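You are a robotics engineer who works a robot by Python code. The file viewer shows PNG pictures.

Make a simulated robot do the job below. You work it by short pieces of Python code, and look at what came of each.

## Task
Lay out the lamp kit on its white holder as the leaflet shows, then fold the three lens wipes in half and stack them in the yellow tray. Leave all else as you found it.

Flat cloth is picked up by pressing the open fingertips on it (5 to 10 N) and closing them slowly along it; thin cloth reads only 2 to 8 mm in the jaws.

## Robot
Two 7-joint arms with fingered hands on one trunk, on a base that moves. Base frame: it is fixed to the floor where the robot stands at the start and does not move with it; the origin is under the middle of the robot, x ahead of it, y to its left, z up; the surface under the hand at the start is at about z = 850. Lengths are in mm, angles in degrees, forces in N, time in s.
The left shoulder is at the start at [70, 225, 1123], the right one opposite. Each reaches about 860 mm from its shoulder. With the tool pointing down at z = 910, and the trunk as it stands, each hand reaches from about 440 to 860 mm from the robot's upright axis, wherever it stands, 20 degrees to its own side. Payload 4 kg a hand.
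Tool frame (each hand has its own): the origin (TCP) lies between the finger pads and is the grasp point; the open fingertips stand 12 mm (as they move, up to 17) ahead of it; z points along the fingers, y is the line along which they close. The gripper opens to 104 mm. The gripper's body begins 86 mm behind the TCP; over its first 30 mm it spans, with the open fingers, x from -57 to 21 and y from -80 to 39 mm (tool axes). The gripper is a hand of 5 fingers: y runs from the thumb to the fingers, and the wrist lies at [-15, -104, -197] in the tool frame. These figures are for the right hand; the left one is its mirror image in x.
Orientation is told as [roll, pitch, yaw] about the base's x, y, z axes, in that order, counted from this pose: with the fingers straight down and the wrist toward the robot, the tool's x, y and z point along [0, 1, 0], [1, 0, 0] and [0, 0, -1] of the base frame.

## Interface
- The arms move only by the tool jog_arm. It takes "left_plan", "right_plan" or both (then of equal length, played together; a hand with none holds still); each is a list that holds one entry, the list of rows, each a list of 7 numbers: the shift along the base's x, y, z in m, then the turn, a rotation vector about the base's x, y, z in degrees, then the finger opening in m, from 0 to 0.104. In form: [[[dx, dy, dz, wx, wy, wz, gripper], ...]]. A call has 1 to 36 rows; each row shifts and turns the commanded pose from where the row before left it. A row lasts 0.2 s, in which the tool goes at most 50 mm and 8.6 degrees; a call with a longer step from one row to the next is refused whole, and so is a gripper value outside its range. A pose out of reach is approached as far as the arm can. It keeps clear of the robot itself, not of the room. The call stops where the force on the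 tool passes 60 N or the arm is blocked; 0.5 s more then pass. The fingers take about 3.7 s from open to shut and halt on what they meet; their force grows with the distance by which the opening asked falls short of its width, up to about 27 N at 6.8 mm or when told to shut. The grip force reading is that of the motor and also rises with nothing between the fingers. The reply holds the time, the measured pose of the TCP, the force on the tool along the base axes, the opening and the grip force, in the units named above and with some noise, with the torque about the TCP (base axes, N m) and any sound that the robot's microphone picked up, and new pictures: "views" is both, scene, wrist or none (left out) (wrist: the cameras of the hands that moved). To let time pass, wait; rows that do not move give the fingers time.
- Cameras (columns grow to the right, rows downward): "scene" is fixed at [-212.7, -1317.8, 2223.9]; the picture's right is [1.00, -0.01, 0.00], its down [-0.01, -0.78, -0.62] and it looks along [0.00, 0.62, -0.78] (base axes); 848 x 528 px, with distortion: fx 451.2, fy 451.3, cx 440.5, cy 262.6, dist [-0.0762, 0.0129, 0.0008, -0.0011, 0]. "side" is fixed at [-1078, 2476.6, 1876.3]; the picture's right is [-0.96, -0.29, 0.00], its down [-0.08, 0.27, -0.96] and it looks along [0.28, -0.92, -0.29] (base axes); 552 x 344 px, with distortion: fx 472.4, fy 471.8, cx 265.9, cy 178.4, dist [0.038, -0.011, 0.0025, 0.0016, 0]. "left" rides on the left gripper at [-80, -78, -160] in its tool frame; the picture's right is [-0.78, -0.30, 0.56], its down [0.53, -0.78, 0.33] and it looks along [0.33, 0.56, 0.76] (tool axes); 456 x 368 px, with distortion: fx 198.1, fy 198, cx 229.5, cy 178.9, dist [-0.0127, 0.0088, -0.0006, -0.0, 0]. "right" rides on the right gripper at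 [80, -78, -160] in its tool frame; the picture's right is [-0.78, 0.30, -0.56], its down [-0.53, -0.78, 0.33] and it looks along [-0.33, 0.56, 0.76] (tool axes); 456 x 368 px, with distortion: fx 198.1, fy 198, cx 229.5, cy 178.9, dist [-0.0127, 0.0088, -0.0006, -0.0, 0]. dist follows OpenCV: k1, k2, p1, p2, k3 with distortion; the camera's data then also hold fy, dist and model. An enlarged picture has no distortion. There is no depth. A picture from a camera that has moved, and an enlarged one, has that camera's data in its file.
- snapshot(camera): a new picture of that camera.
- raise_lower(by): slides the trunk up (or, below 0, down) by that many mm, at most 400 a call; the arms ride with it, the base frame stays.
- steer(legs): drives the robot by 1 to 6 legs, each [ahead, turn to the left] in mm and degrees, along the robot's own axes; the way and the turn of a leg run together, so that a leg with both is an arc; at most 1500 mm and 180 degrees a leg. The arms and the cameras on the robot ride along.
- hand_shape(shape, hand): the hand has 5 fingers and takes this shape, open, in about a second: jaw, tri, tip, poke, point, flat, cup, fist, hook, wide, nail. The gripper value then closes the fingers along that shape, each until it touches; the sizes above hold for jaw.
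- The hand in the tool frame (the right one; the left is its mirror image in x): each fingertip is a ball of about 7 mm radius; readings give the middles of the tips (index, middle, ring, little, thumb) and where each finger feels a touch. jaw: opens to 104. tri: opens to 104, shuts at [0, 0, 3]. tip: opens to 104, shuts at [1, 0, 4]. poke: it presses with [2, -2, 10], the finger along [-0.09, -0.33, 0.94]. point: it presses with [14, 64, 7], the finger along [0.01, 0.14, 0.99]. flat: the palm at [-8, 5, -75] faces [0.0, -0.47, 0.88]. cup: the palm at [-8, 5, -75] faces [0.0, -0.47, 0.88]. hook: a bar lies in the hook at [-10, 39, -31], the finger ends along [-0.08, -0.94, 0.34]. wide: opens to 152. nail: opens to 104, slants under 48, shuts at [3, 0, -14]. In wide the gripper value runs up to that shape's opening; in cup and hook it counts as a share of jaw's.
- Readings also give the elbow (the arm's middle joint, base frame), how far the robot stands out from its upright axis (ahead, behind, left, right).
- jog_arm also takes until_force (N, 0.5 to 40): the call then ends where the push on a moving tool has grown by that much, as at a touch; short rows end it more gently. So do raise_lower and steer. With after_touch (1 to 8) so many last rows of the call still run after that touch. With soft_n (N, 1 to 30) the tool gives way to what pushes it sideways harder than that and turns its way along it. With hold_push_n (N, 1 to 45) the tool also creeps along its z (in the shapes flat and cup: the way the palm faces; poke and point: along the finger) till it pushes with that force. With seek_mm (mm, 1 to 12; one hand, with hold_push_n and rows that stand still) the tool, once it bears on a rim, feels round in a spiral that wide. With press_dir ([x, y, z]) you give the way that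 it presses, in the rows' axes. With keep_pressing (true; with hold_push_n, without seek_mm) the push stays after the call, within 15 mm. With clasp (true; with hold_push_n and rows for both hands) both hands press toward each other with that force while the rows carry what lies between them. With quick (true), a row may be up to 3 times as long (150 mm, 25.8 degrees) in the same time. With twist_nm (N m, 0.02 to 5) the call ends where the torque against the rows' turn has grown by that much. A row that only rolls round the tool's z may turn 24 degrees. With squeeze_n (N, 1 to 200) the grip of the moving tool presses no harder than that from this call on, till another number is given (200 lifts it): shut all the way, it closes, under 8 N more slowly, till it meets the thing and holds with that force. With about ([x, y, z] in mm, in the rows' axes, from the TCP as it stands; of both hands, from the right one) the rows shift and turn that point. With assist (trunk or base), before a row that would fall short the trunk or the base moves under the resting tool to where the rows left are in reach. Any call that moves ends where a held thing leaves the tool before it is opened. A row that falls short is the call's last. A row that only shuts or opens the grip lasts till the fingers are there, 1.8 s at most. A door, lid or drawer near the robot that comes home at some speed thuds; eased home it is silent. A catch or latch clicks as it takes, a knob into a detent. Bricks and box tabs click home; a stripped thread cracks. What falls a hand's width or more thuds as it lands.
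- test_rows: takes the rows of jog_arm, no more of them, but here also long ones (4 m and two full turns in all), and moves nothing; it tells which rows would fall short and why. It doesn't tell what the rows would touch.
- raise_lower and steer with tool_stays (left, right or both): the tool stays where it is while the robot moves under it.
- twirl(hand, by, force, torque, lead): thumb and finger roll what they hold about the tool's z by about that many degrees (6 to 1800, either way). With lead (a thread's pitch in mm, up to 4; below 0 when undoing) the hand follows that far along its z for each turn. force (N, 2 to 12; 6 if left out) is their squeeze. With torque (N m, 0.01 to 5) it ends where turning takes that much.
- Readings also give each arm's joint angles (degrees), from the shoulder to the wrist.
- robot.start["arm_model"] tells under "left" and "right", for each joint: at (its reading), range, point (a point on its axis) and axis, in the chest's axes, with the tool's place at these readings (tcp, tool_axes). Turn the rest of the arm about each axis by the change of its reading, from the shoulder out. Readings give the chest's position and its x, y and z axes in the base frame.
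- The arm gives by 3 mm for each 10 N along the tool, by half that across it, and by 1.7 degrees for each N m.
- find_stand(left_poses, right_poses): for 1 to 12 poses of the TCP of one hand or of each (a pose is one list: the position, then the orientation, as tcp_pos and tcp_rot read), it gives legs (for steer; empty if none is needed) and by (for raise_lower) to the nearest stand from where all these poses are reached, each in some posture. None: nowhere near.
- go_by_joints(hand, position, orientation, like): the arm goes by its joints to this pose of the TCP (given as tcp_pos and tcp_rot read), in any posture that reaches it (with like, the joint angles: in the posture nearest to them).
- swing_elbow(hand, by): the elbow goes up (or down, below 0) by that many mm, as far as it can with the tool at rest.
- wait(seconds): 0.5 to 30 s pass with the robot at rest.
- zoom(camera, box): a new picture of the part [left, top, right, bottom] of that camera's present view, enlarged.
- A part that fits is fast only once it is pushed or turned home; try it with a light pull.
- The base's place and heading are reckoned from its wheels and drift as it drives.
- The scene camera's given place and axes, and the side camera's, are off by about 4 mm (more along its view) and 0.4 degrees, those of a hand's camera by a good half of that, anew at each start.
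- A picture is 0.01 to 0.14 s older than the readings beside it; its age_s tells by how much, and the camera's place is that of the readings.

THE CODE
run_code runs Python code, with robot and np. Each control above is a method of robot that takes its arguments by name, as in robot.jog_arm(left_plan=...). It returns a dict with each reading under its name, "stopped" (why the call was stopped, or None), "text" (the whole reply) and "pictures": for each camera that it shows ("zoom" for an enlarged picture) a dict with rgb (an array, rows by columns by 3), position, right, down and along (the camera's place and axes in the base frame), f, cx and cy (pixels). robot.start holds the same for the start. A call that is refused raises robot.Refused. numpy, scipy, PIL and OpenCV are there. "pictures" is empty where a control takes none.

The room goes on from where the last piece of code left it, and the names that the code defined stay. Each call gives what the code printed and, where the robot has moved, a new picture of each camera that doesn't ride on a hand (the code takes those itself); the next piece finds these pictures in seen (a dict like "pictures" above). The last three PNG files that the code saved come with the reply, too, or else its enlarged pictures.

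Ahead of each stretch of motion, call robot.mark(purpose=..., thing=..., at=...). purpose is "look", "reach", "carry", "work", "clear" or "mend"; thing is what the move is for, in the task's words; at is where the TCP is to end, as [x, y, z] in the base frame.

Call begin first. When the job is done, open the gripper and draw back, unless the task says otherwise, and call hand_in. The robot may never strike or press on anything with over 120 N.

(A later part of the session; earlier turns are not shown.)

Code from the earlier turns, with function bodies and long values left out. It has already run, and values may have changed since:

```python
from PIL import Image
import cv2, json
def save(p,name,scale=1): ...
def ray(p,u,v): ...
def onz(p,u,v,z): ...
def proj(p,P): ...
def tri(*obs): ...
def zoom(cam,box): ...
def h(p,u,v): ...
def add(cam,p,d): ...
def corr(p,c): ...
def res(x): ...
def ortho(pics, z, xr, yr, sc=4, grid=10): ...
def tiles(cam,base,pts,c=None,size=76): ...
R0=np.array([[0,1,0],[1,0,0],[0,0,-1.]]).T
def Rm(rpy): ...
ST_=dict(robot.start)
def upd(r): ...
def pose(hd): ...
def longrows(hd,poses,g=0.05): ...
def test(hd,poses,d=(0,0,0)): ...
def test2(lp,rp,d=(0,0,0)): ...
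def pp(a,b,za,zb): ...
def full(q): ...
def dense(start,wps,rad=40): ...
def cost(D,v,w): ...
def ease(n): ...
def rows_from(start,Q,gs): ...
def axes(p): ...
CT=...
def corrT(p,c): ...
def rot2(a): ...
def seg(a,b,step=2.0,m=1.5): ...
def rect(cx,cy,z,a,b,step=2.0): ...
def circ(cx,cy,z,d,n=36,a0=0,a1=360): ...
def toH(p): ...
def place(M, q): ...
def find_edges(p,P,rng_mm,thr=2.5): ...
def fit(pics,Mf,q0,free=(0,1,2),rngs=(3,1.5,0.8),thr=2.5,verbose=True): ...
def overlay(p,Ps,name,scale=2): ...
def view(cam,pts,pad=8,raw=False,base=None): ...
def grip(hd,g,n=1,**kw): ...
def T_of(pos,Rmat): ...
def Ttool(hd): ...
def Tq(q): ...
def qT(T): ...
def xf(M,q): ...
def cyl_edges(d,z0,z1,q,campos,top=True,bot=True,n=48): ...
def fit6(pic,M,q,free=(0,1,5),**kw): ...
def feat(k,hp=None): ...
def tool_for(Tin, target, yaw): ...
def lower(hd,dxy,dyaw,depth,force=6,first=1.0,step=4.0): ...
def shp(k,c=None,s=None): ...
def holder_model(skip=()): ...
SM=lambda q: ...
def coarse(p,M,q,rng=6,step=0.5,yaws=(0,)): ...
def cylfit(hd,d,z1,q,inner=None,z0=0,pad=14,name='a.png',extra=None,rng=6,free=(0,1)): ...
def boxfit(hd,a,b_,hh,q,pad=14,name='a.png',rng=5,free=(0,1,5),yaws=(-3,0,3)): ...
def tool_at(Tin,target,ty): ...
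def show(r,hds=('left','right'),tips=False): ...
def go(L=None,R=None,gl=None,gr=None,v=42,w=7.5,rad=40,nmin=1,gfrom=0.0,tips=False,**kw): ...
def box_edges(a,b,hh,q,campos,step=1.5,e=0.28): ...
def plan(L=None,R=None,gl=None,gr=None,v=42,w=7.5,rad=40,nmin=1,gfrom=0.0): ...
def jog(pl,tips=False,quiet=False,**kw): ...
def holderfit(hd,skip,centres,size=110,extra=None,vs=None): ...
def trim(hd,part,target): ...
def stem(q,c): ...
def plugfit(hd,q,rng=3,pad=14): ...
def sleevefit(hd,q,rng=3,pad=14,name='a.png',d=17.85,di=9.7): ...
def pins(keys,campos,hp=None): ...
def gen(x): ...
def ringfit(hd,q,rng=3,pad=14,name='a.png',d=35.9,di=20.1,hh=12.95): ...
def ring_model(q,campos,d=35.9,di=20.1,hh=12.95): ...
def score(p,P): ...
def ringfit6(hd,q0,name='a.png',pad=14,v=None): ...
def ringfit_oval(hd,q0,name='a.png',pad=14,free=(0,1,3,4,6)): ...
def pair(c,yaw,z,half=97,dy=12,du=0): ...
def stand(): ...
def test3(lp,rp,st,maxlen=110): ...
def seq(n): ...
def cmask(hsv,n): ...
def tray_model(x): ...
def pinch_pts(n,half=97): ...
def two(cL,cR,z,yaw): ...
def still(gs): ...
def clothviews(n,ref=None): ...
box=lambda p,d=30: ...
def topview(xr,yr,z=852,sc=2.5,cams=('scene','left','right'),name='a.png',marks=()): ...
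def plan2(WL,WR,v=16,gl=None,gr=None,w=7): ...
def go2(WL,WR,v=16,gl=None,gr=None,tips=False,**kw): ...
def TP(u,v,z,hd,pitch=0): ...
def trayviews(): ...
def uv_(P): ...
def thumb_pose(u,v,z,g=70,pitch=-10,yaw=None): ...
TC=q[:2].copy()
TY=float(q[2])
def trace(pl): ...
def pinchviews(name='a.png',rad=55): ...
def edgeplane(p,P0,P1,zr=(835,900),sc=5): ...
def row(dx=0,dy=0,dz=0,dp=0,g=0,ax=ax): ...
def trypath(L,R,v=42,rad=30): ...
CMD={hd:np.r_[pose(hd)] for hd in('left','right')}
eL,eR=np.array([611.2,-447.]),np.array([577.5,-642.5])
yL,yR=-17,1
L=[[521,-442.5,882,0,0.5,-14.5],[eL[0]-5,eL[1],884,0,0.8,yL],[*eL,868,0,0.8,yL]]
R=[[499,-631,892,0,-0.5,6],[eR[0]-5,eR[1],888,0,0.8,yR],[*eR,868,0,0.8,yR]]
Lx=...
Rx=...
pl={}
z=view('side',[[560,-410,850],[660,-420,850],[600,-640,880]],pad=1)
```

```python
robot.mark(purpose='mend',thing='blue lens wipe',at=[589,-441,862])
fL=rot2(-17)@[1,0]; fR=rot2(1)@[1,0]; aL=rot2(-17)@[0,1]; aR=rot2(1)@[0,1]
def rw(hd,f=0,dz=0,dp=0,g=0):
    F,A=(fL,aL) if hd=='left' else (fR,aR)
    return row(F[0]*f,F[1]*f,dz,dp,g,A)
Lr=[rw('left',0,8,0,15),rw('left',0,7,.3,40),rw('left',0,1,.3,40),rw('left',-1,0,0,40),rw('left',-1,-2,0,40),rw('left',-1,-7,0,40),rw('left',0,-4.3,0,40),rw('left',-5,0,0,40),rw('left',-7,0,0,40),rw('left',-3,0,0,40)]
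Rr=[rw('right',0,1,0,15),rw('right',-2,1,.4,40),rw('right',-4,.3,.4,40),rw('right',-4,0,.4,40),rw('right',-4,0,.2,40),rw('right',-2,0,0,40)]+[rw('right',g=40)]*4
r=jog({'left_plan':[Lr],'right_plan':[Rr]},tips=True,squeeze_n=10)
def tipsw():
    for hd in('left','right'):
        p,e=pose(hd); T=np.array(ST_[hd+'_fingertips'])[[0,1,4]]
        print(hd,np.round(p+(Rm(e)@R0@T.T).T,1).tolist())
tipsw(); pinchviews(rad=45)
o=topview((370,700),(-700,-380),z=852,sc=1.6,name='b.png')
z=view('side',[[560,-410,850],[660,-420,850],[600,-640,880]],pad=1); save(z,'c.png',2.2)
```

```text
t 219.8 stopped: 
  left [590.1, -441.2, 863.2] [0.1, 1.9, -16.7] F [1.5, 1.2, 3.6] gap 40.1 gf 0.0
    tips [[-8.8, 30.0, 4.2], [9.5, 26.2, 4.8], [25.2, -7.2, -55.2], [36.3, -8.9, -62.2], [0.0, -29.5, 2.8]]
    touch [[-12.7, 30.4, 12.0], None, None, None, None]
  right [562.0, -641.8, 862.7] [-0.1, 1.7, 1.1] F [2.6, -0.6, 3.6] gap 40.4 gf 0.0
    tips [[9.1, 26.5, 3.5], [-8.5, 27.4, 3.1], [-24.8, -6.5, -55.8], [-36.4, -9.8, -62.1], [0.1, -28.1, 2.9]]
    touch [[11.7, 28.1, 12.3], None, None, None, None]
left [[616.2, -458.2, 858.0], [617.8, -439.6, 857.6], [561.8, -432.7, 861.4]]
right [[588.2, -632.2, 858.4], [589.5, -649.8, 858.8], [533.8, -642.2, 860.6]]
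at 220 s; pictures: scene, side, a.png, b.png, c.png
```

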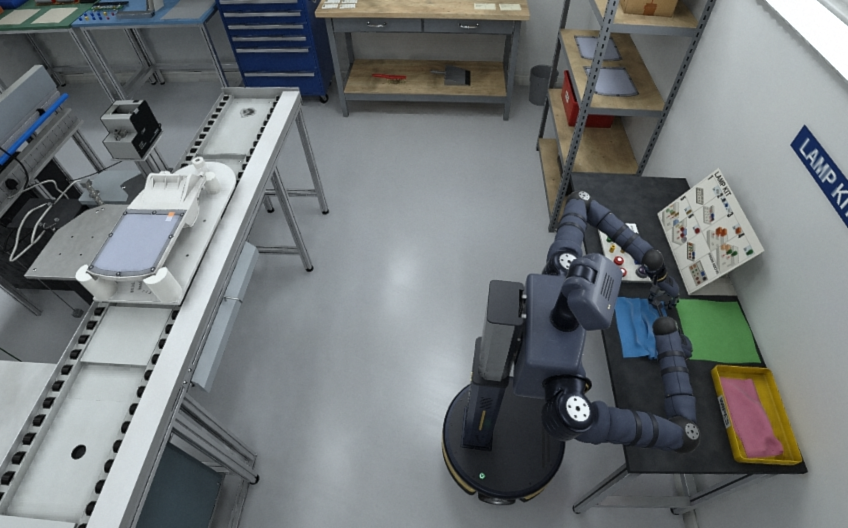

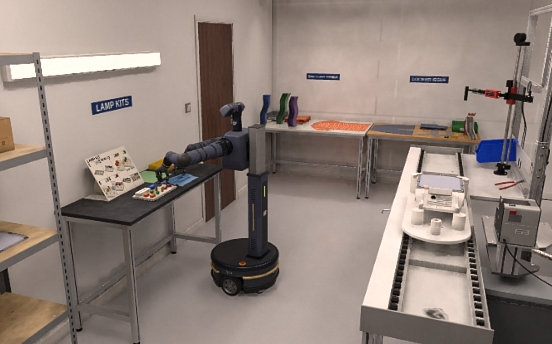

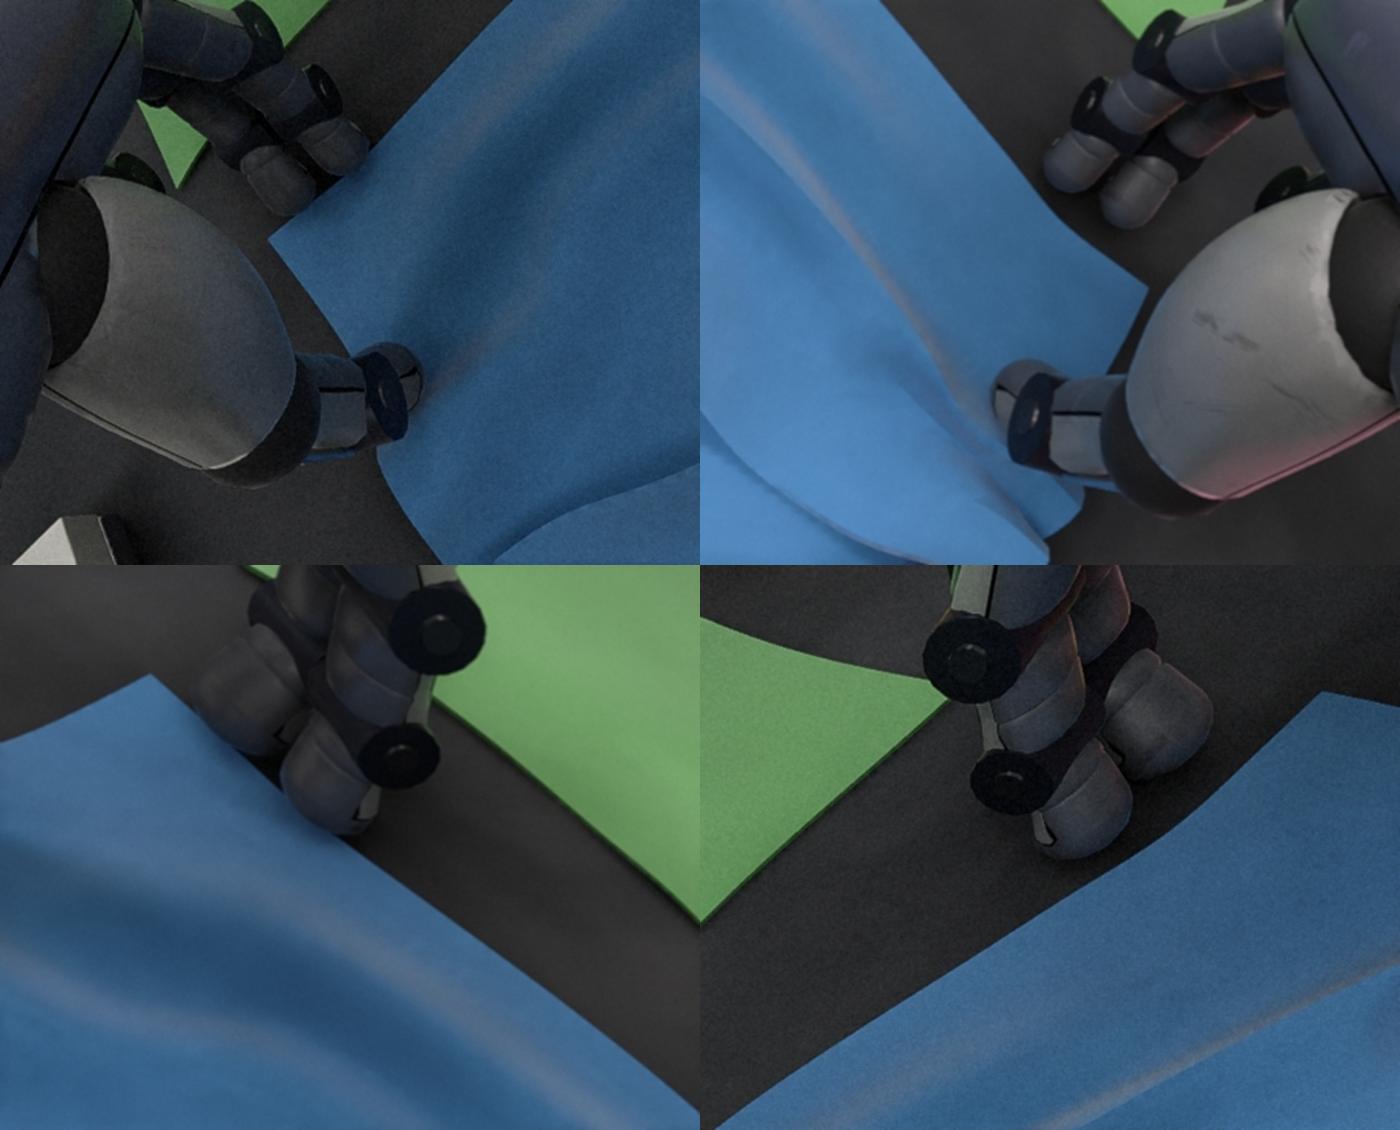

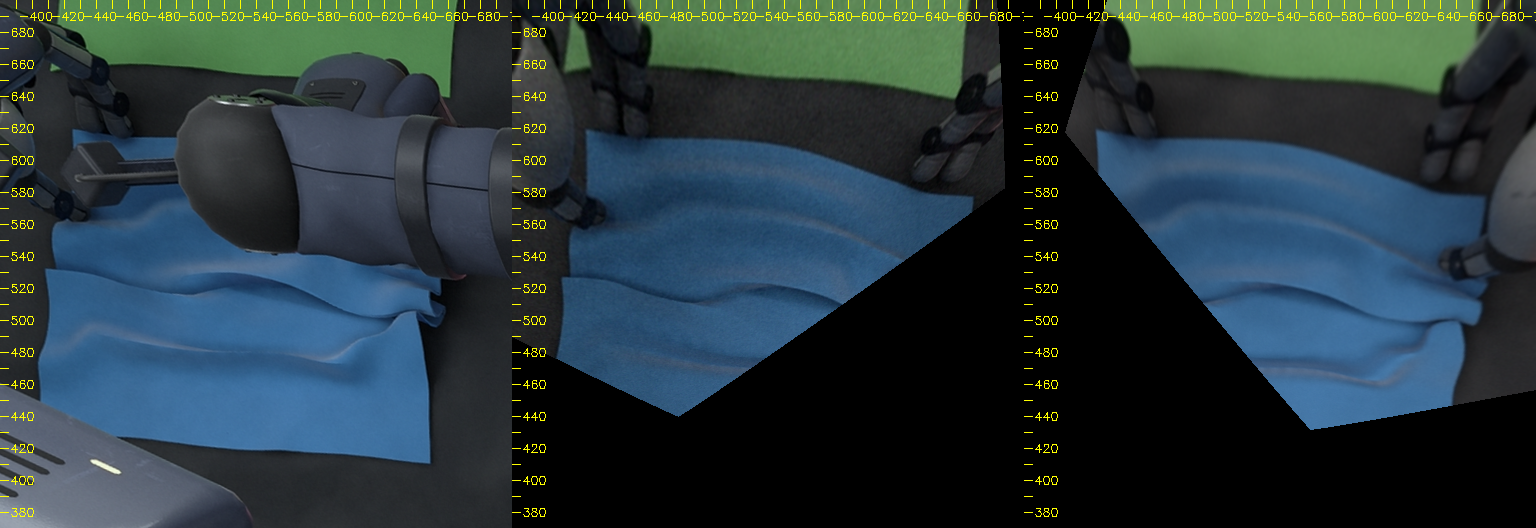

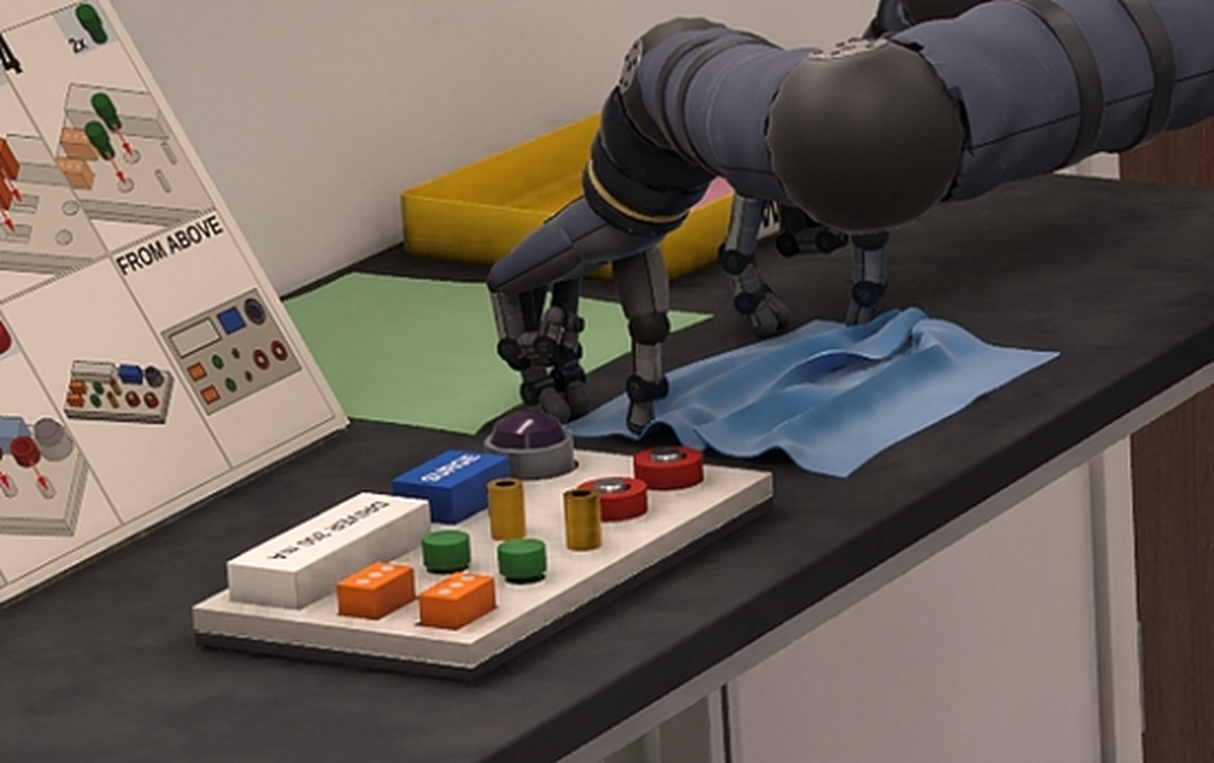

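```python
robot.mark(purpose='work',thing='blue lens wipe',at=[574,-437,862])
pl={}
for hd,dp in(('left',-2.0),('right',-1.8)):
    rows=[rw(hd,0,-0.4,dp*.6,40),rw(hd,0,-0.4,dp*.4,40)]
    rows+=[rw(hd,-2.6,-0.2,-0.2,g_) for g_ in(35,30,25,20,15)]+[rw(hd,-2.0,0,0,15)]
    pl[hd+'_plan']=[rows]
r=jog(pl,tips=True,squeeze_n=10)
tipsw(); pinchviews(rad=45)
o=topview((370,700),(-700,-380),z=852,sc=1.6,name='b.png')
z=view('side',[[560,-410,850],[660,-420,850],[600,-640,880]],pad=1); save(z,'c.png',2.2)
```

```text
t 222.0 stopped: 
  left [576.3, -437.2, 861.5] [0.3, -1.0, -17.1] F [3.3, 1.7, 3.8] gap 15.8 gf 9.0
    tips [[-7.8, 13.0, 2.3], [9.6, 11.1, 1.8], [24.8, -4.8, -64.2], [36.6, -6.4, -70.2], [-1.0, -4.2, -1.2]]
  right [547.4, -642.4, 860.4] [0.0, -0.5, 0.9] F [2.7, 0.7, 2.7] gap 18.5 gf 9.6
    tips [[8.8, 12.2, 2.9], [-9.0, 13.0, 2.0], [-24.1, -6.5, -63.8], [-37.2, -5.8, -68.4], [1.8, -6.2, -1.0]]
left [[586.5, -448.5, 859.4], [589.8, -431.3, 859.9], [572.0, -436.9, 862.6]]
right [[559.5, -633.4, 857.6], [560.6, -651.2, 858.5], [541.2, -640.7, 861.3]]
at 222 s; pictures: scene, side, a.png, b.png, c.png
```

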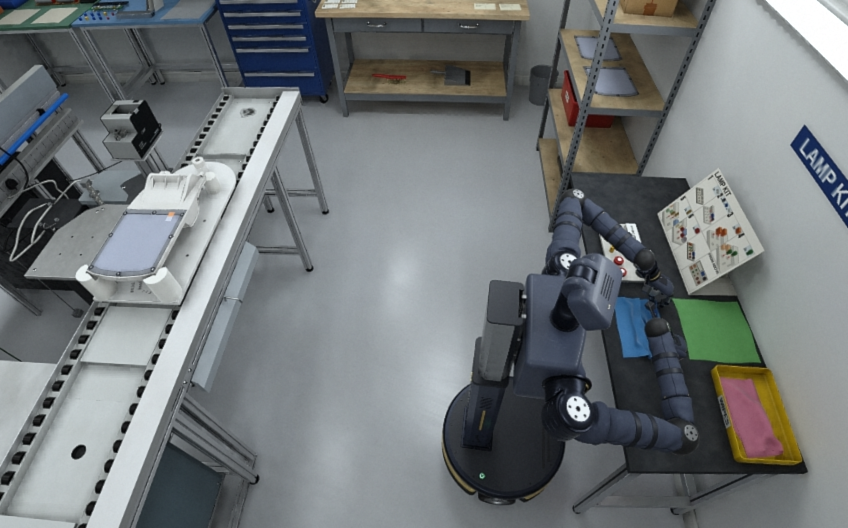

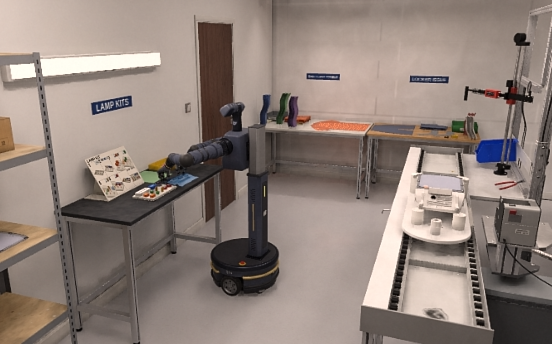

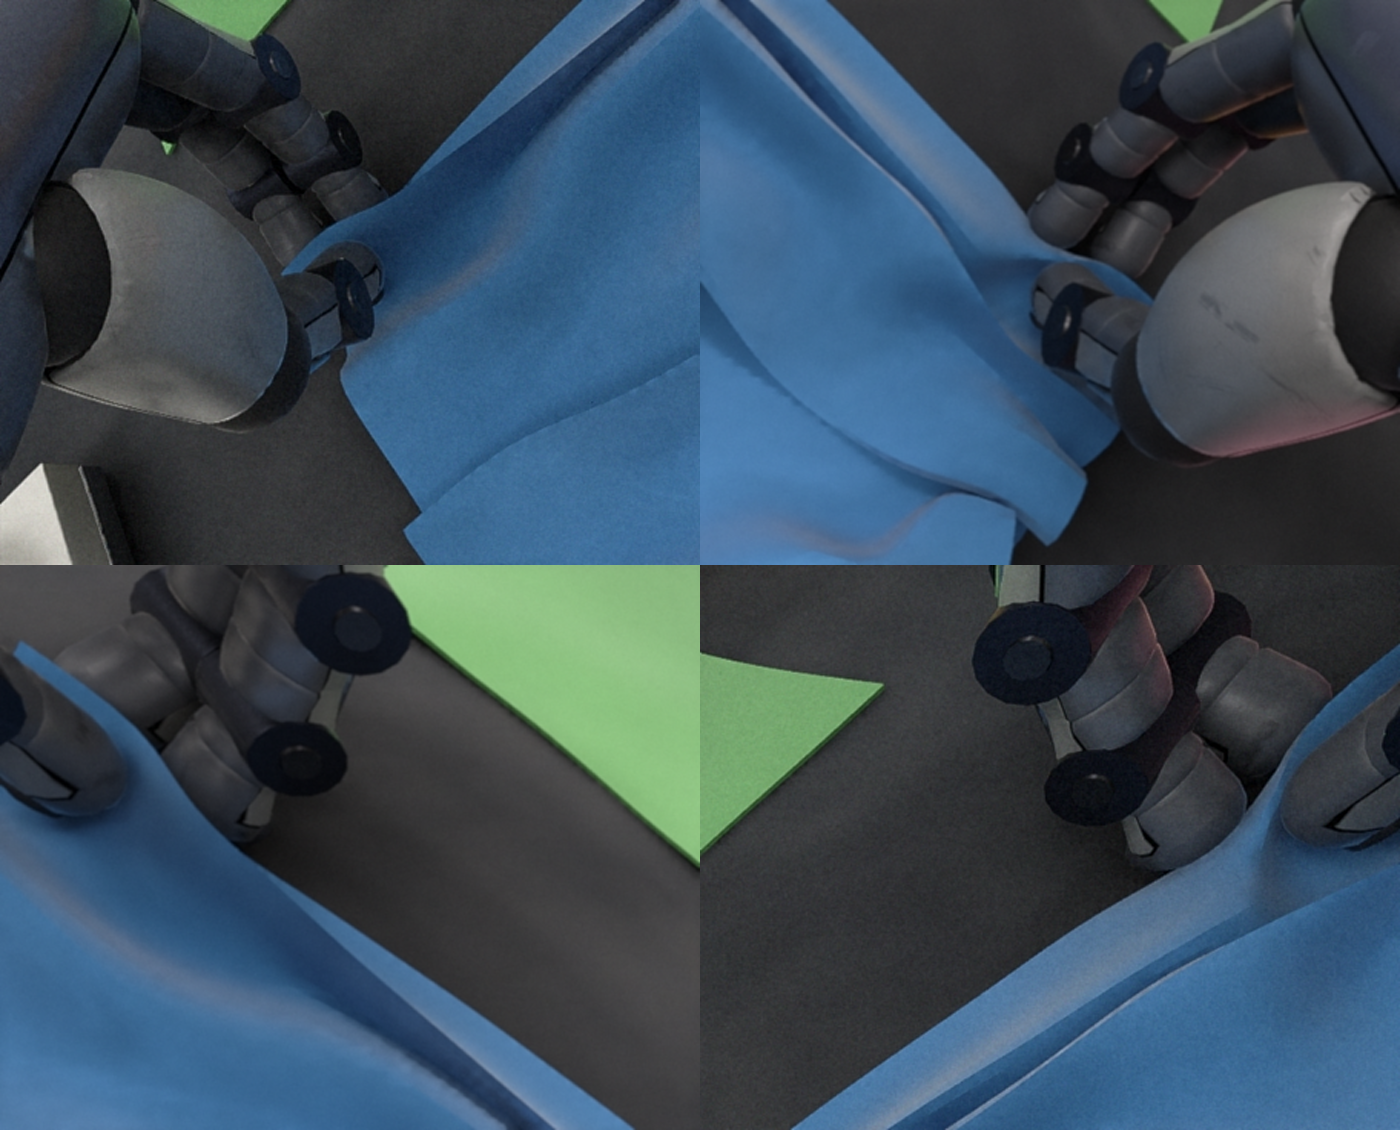

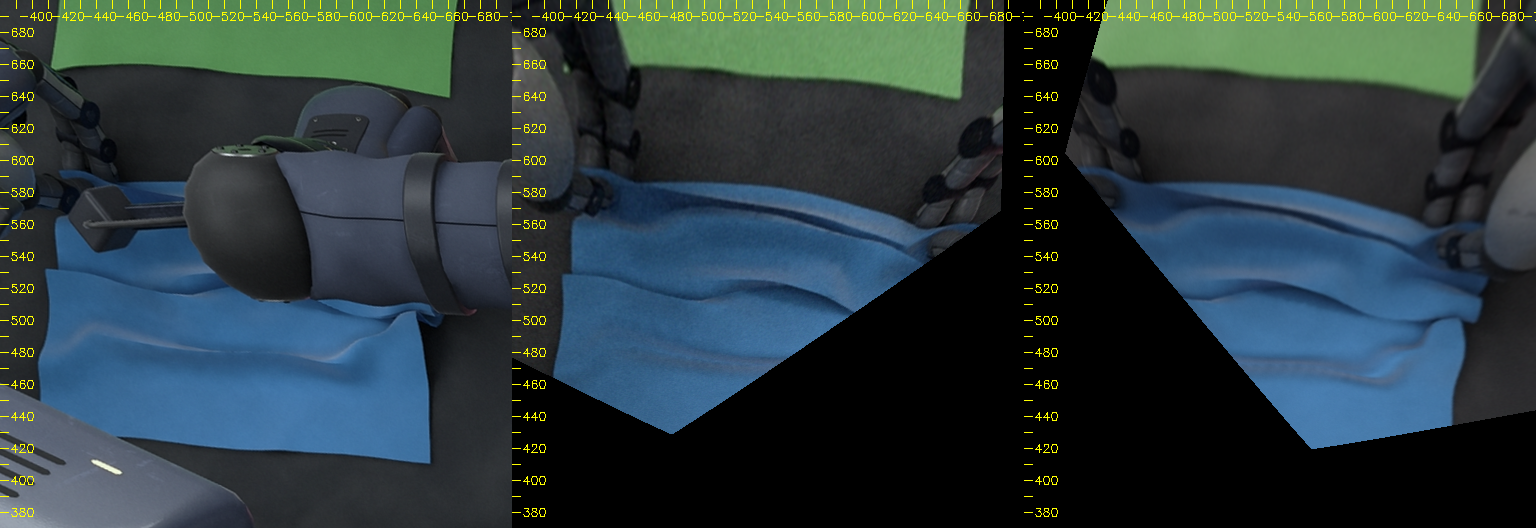

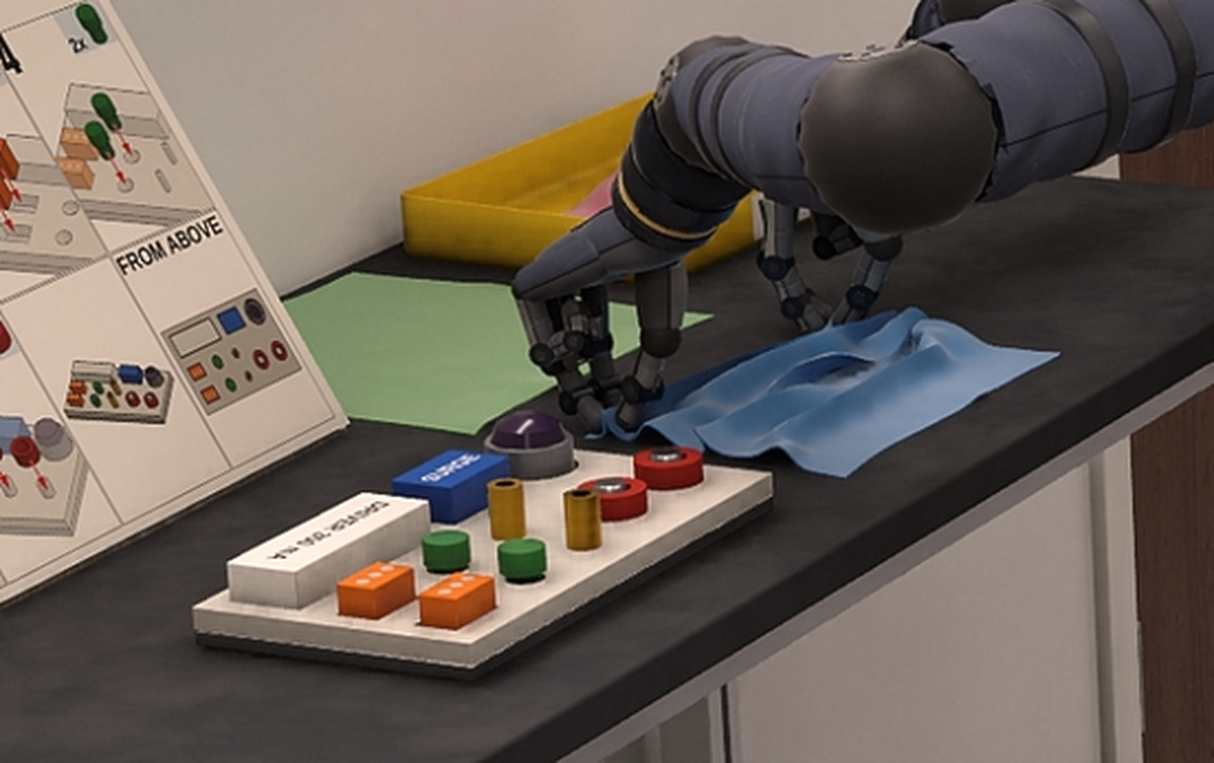

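```python
robot.mark(purpose='carry',thing='blue lens wipe',at=[570,-439,905])
pl={}
for hd,sy in(('left',-1),('right',1)):
    rows=[row(0,0,0.8,0,0),row(0,0,0.8,0,0),row(0,0,0.8,0,0),row(g=0),row(0,sy*.3,3,0,0),row(-1,sy*.5,7,0,0),row(-1,sy*.6,11,0,0),row(-1,sy*.6,12,0,0),row(-1,sy*.5,8,0,0)]
    pl[hd+'_plan']=[rows]
r=jog(pl,tips=True,squeeze_n=12)
tipsw(); pinchviews(rad=45)
o=topview((370,700),(-700,-380),z=852,sc=1.6,name='b.png')
z=view('side',[[420,-410,850],[660,-420,850],[600,-640,920]],pad=1); save(z,'c.png',2.2)
```

```text
t 224.6 stopped: 
  left [570.3, -438.7, 903.3] [0.3, -1.0, -17.0] F [-0.8, 1.7, 0.8] gap 7.2 gf 12.1
    tips [[-7.9, 8.4, 2.8], [9.3, 6.5, 2.2], [25.3, -4.7, -65.1], [36.7, -4.2, -71.1], [-1.3, -4.0, -0.3]]
  right [542.9, -639.8, 904.0] [0.0, -0.4, 0.9] F [-0.4, 0.5, -1.7] gap 7.0 gf 11.5
    tips [[7.6, 9.3, 3.3], [-7.9, 9.5, 3.0], [-25.5, -4.5, -66.0], [-37.3, -5.1, -70.6], [0.7, -6.2, 1.5]]
left [[576.1, -448.7, 900.6], [579.3, -431.7, 901.3], [566.1, -438.8, 903.5]]
right [[552.1, -632.1, 900.8], [552.5, -647.5, 901.1], [536.7, -639.2, 902.5]]
at 225 s; pictures: scene, side, a.png, b.png, c.png
```

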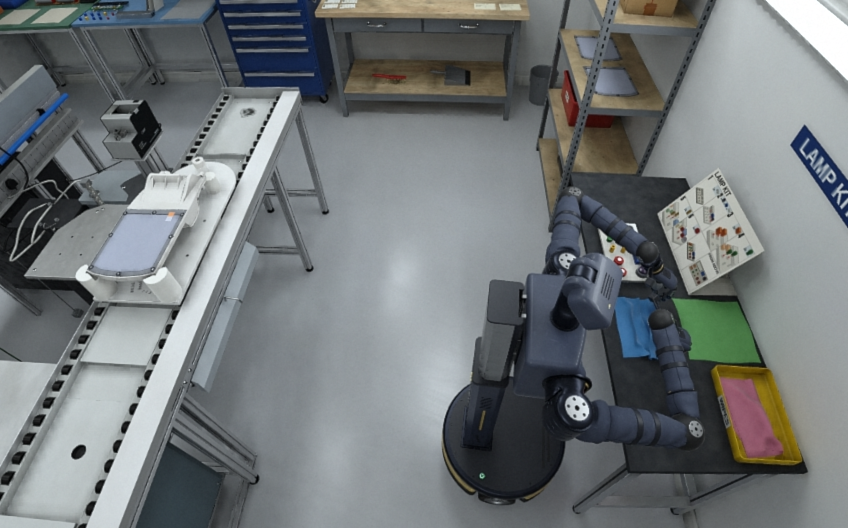

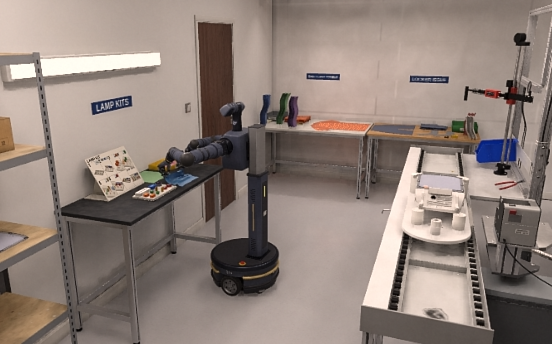

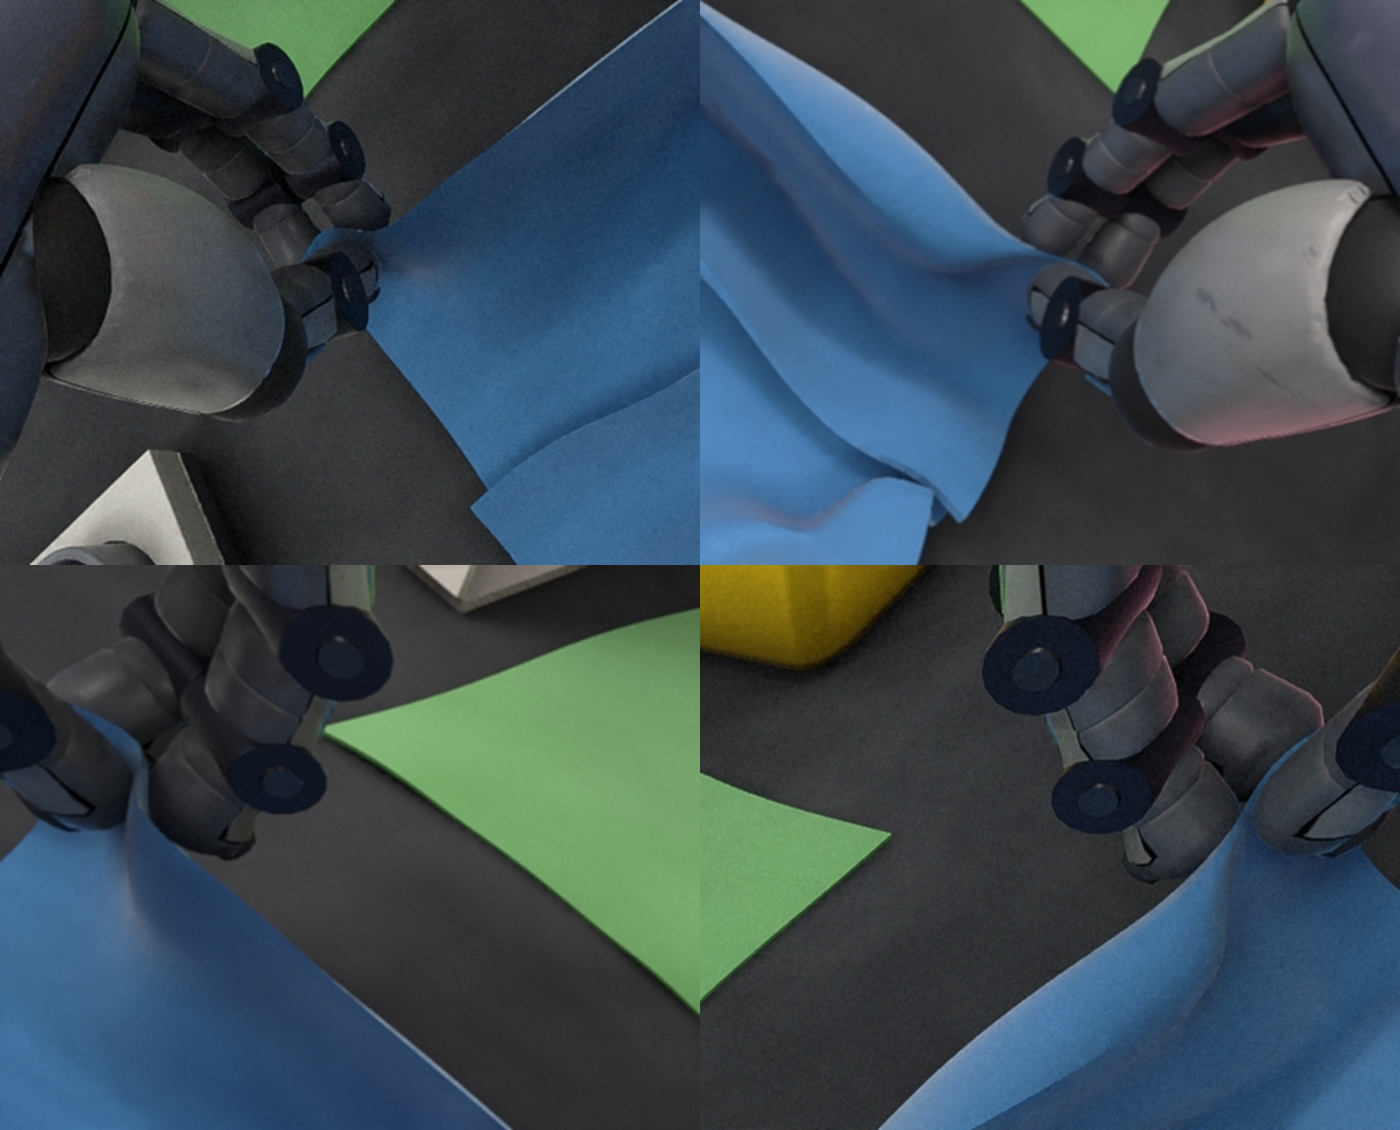

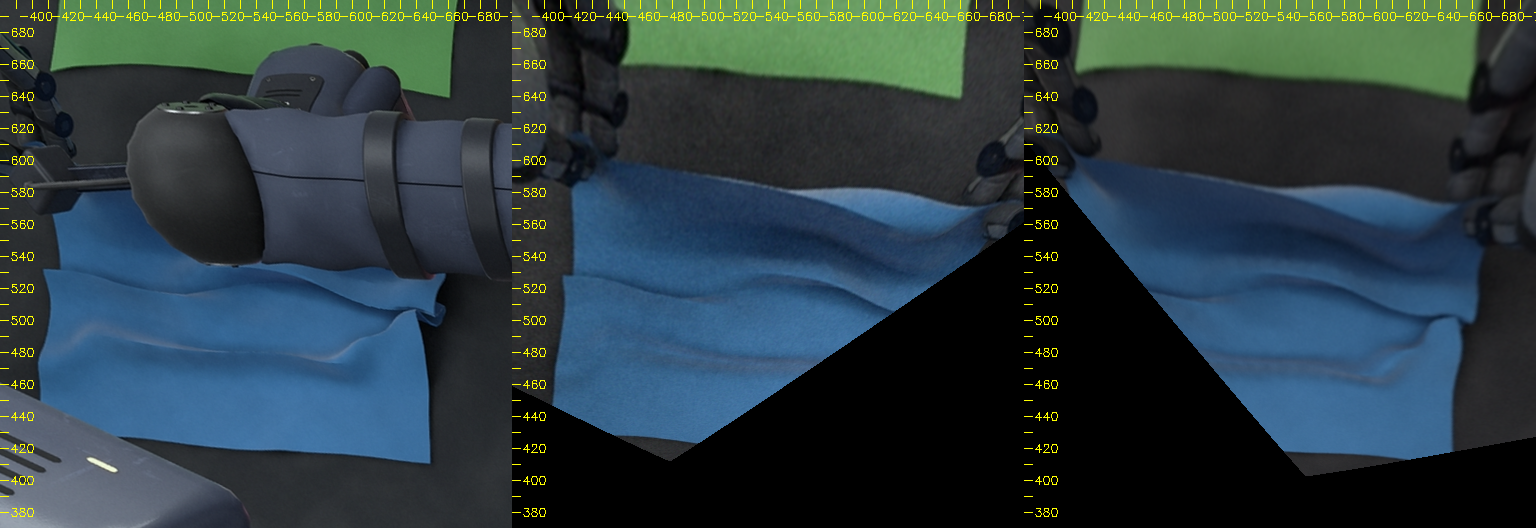

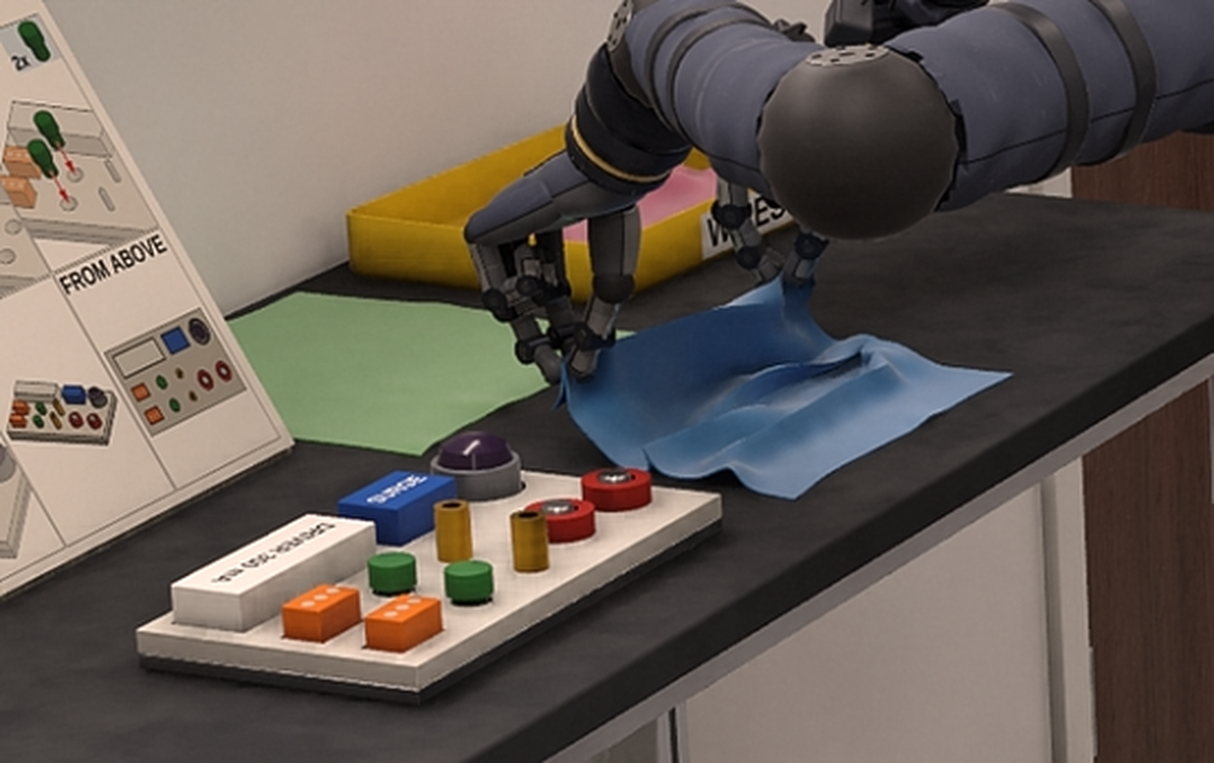

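```python
def pair(c,z,yaw,pitch=0,half=100.3):
    e=rot2(yaw)@[0,1]; c=np.array(c,float)
    return [*(c+half*e),z,0,pitch,yaw-9.5],[*(c-half*e),z,0,pitch,yaw+9.5]
def tpair(u,z,pitch=0,v=-3.5,half=100.3): return pair(TC+rot2(TY)@[u,v],z,TY,pitch,half)
WP=[pair([553,-548],975,-7.6,-1),pair([556,-580],1050,-7.2,-3),pair([585,-670],1105,-6.5,-6),pair([665,-800],1120,-6,-8),tpair(-10,1120,-9),tpair(46,1118,-9)]
WL=[w[0] for w in WP]; WR=[w[1] for w in WP]
pl=plan2(WL,WR,30,None,None); trace(pl); print(robot.test_rows(**pl)['text'][:400])
```

```text
[[ 570. -440.  914.    0.  542. -640.  914.    0.  203.]
 [ 568. -442.  935.    0.  541. -642.  935.    0.  202.]
 [ 566. -446.  964.    0.  540. -646.  964.    0.  201.]
 [ 566. -453.  992.    0.  540. -651.  992.    0.  200.]
 [ 567. -464. 1022.    0.  541. -662. 1022.    0.  200.]
 [ 568. -478. 1047.    0.  543. -677. 1047.    0.  201.]
 [ 571. -496. 1066.    0.  547. -695. 1066.    0.  201.]
 [ 578. -520. 1084.    0.  554. -720. 1084.    0.  201.]
 [ 588. -547. 1098.    0.  564. -747. 1098.    0.  201.]
 [ 597. -573. 1106.    0.  575. -772. 1106.    0.  201.]
 [ 609. -599. 1110.    0.  587. -798. 1110.    0.  201.]
 [ 622. -626. 1114.    0.  601. -826. 1114.    0.  201.]
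 [ 638. -653. 1117.    0.  616. -852. 1117.    0.  201.]
 [ 655. -677. 1119.    0.  634. -877. 1119.    0.  201.]
 [ 674. -698. 1120.    0.  653. -898. 1120.    0.  201.]
 [ 695. -717. 1120.    0.  674. -916. 1120.    0.  201.]
 [ 720. -735. 1120.    0.  699. -934. 1120.    0.  201.]
 [ 747. -749. 1120.    0.  726. -949. 1120.    0.  201.]
 [ 775. -758. 1120.    0.  754. -958. 1120.    0.  201.]
 [ 803. -763. 1119.    0.  783. -962. 1119.    0.  201.]
 [ 824. -765. 1119.    0.  804. -964. 1119.    0.  201.]
 [ 834. -765. 1118.    0.  814. -965. 1118.    0.  201.]]
every row is in reach
left fingertips at the last pose, as now bent (base frame): [[840.0, -775.0, 1116.0], [843.0, -758.0, 1117.0], [827.0, -737.0, 1181.0], [828.0, -725.0, 1187.0], [830.0, -765.0, 1117.0]]
right fingertips at the last pose, as now bent (base frame): [[823.0, -955.0, 1116.0], [824.0, -971.0, 1117.0], [800.0, -990.0, 1183.0], [800.0, -1002.0, 1187.0], [808.0, -963.0, 1116.0]]
at 225 s; pictures: scene, side
```

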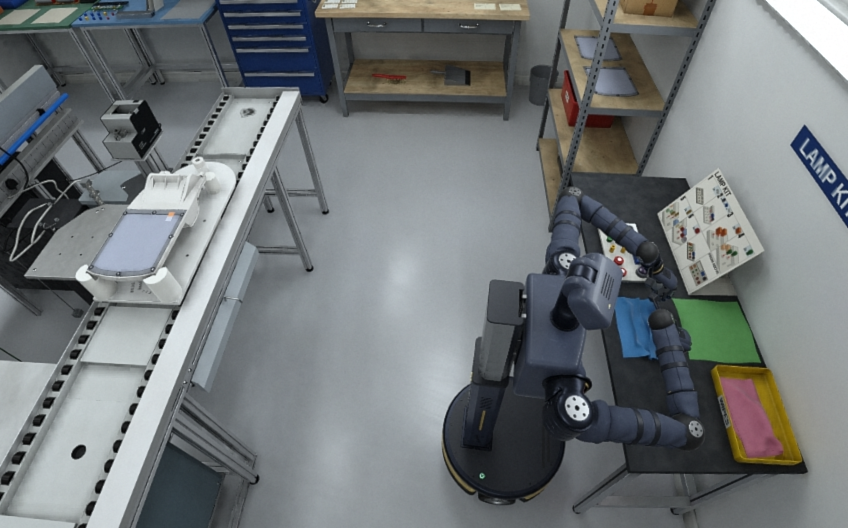

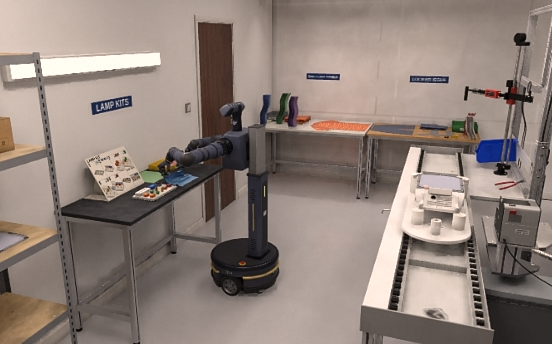

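```python
robot.mark(purpose='carry',thing='blue lens wipe',at=[float(x) for x in WL[-1][:3]])
r=go2(WL,WR,30,tips=True)
def hangviews(zt=1130):
    Lp=corrT(robot.snapshot(camera='left')['pictures']['left'],CT['left']); Rp=corrT(robot.snapshot(camera='right')['pictures']['right'],CT['right'])
    Image.fromarray(cv2.resize(np.concatenate([Lp['rgb'],Rp['rgb']],1),None,fx=1.7,fy=1.7,interpolation=cv2.INTER_CUBIC)).save('a.png')
    ref=[[690,-700,850],[880,-710,850],[660,-1000,850],[860,-1020,850],[850,-740,zt],[830,-990,zt]]
    s_=view('scene',ref,pad=3); save(s_,'b.png',1.3)
    d_=view('side',ref,pad=3); save(d_,'c.png',2)
    return Lp,Rp,s_,d_
Lp,Rp,s_,d_=hangviews()
```

```text
rows 22
t 229.7 stopped: 
  left [833.7, -765.1, 1117.4] [-0.2, -8.9, -15.5] F [0.0, 2.6, -0.3] gap 7.2 gf 12.2
    tips [[-7.9, 8.4, 2.8], [9.3, 6.5, 2.2], [25.3, -4.7, -65.1], [36.7, -4.2, -71.1], [-1.3, -4.0, -0.3]]
  right [814.0, -964.5, 1117.9] [0.0, -9.0, 3.7] F [0.2, 0.4, 1.8] gap 6.9 gf 12.2
    tips [[7.6, 9.3, 3.3], [-7.9, 9.5, 3.0], [-25.5, -4.5, -66.0], [-37.3, -5.1, -70.6], [0.9, -4.7, 1.2]]
    elbows [487.0, -518.0, 1201.0] [402.0, -1061.0, 1180.0]
at 232 s; pictures: scene, side, a.png, b.png, c.png
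```

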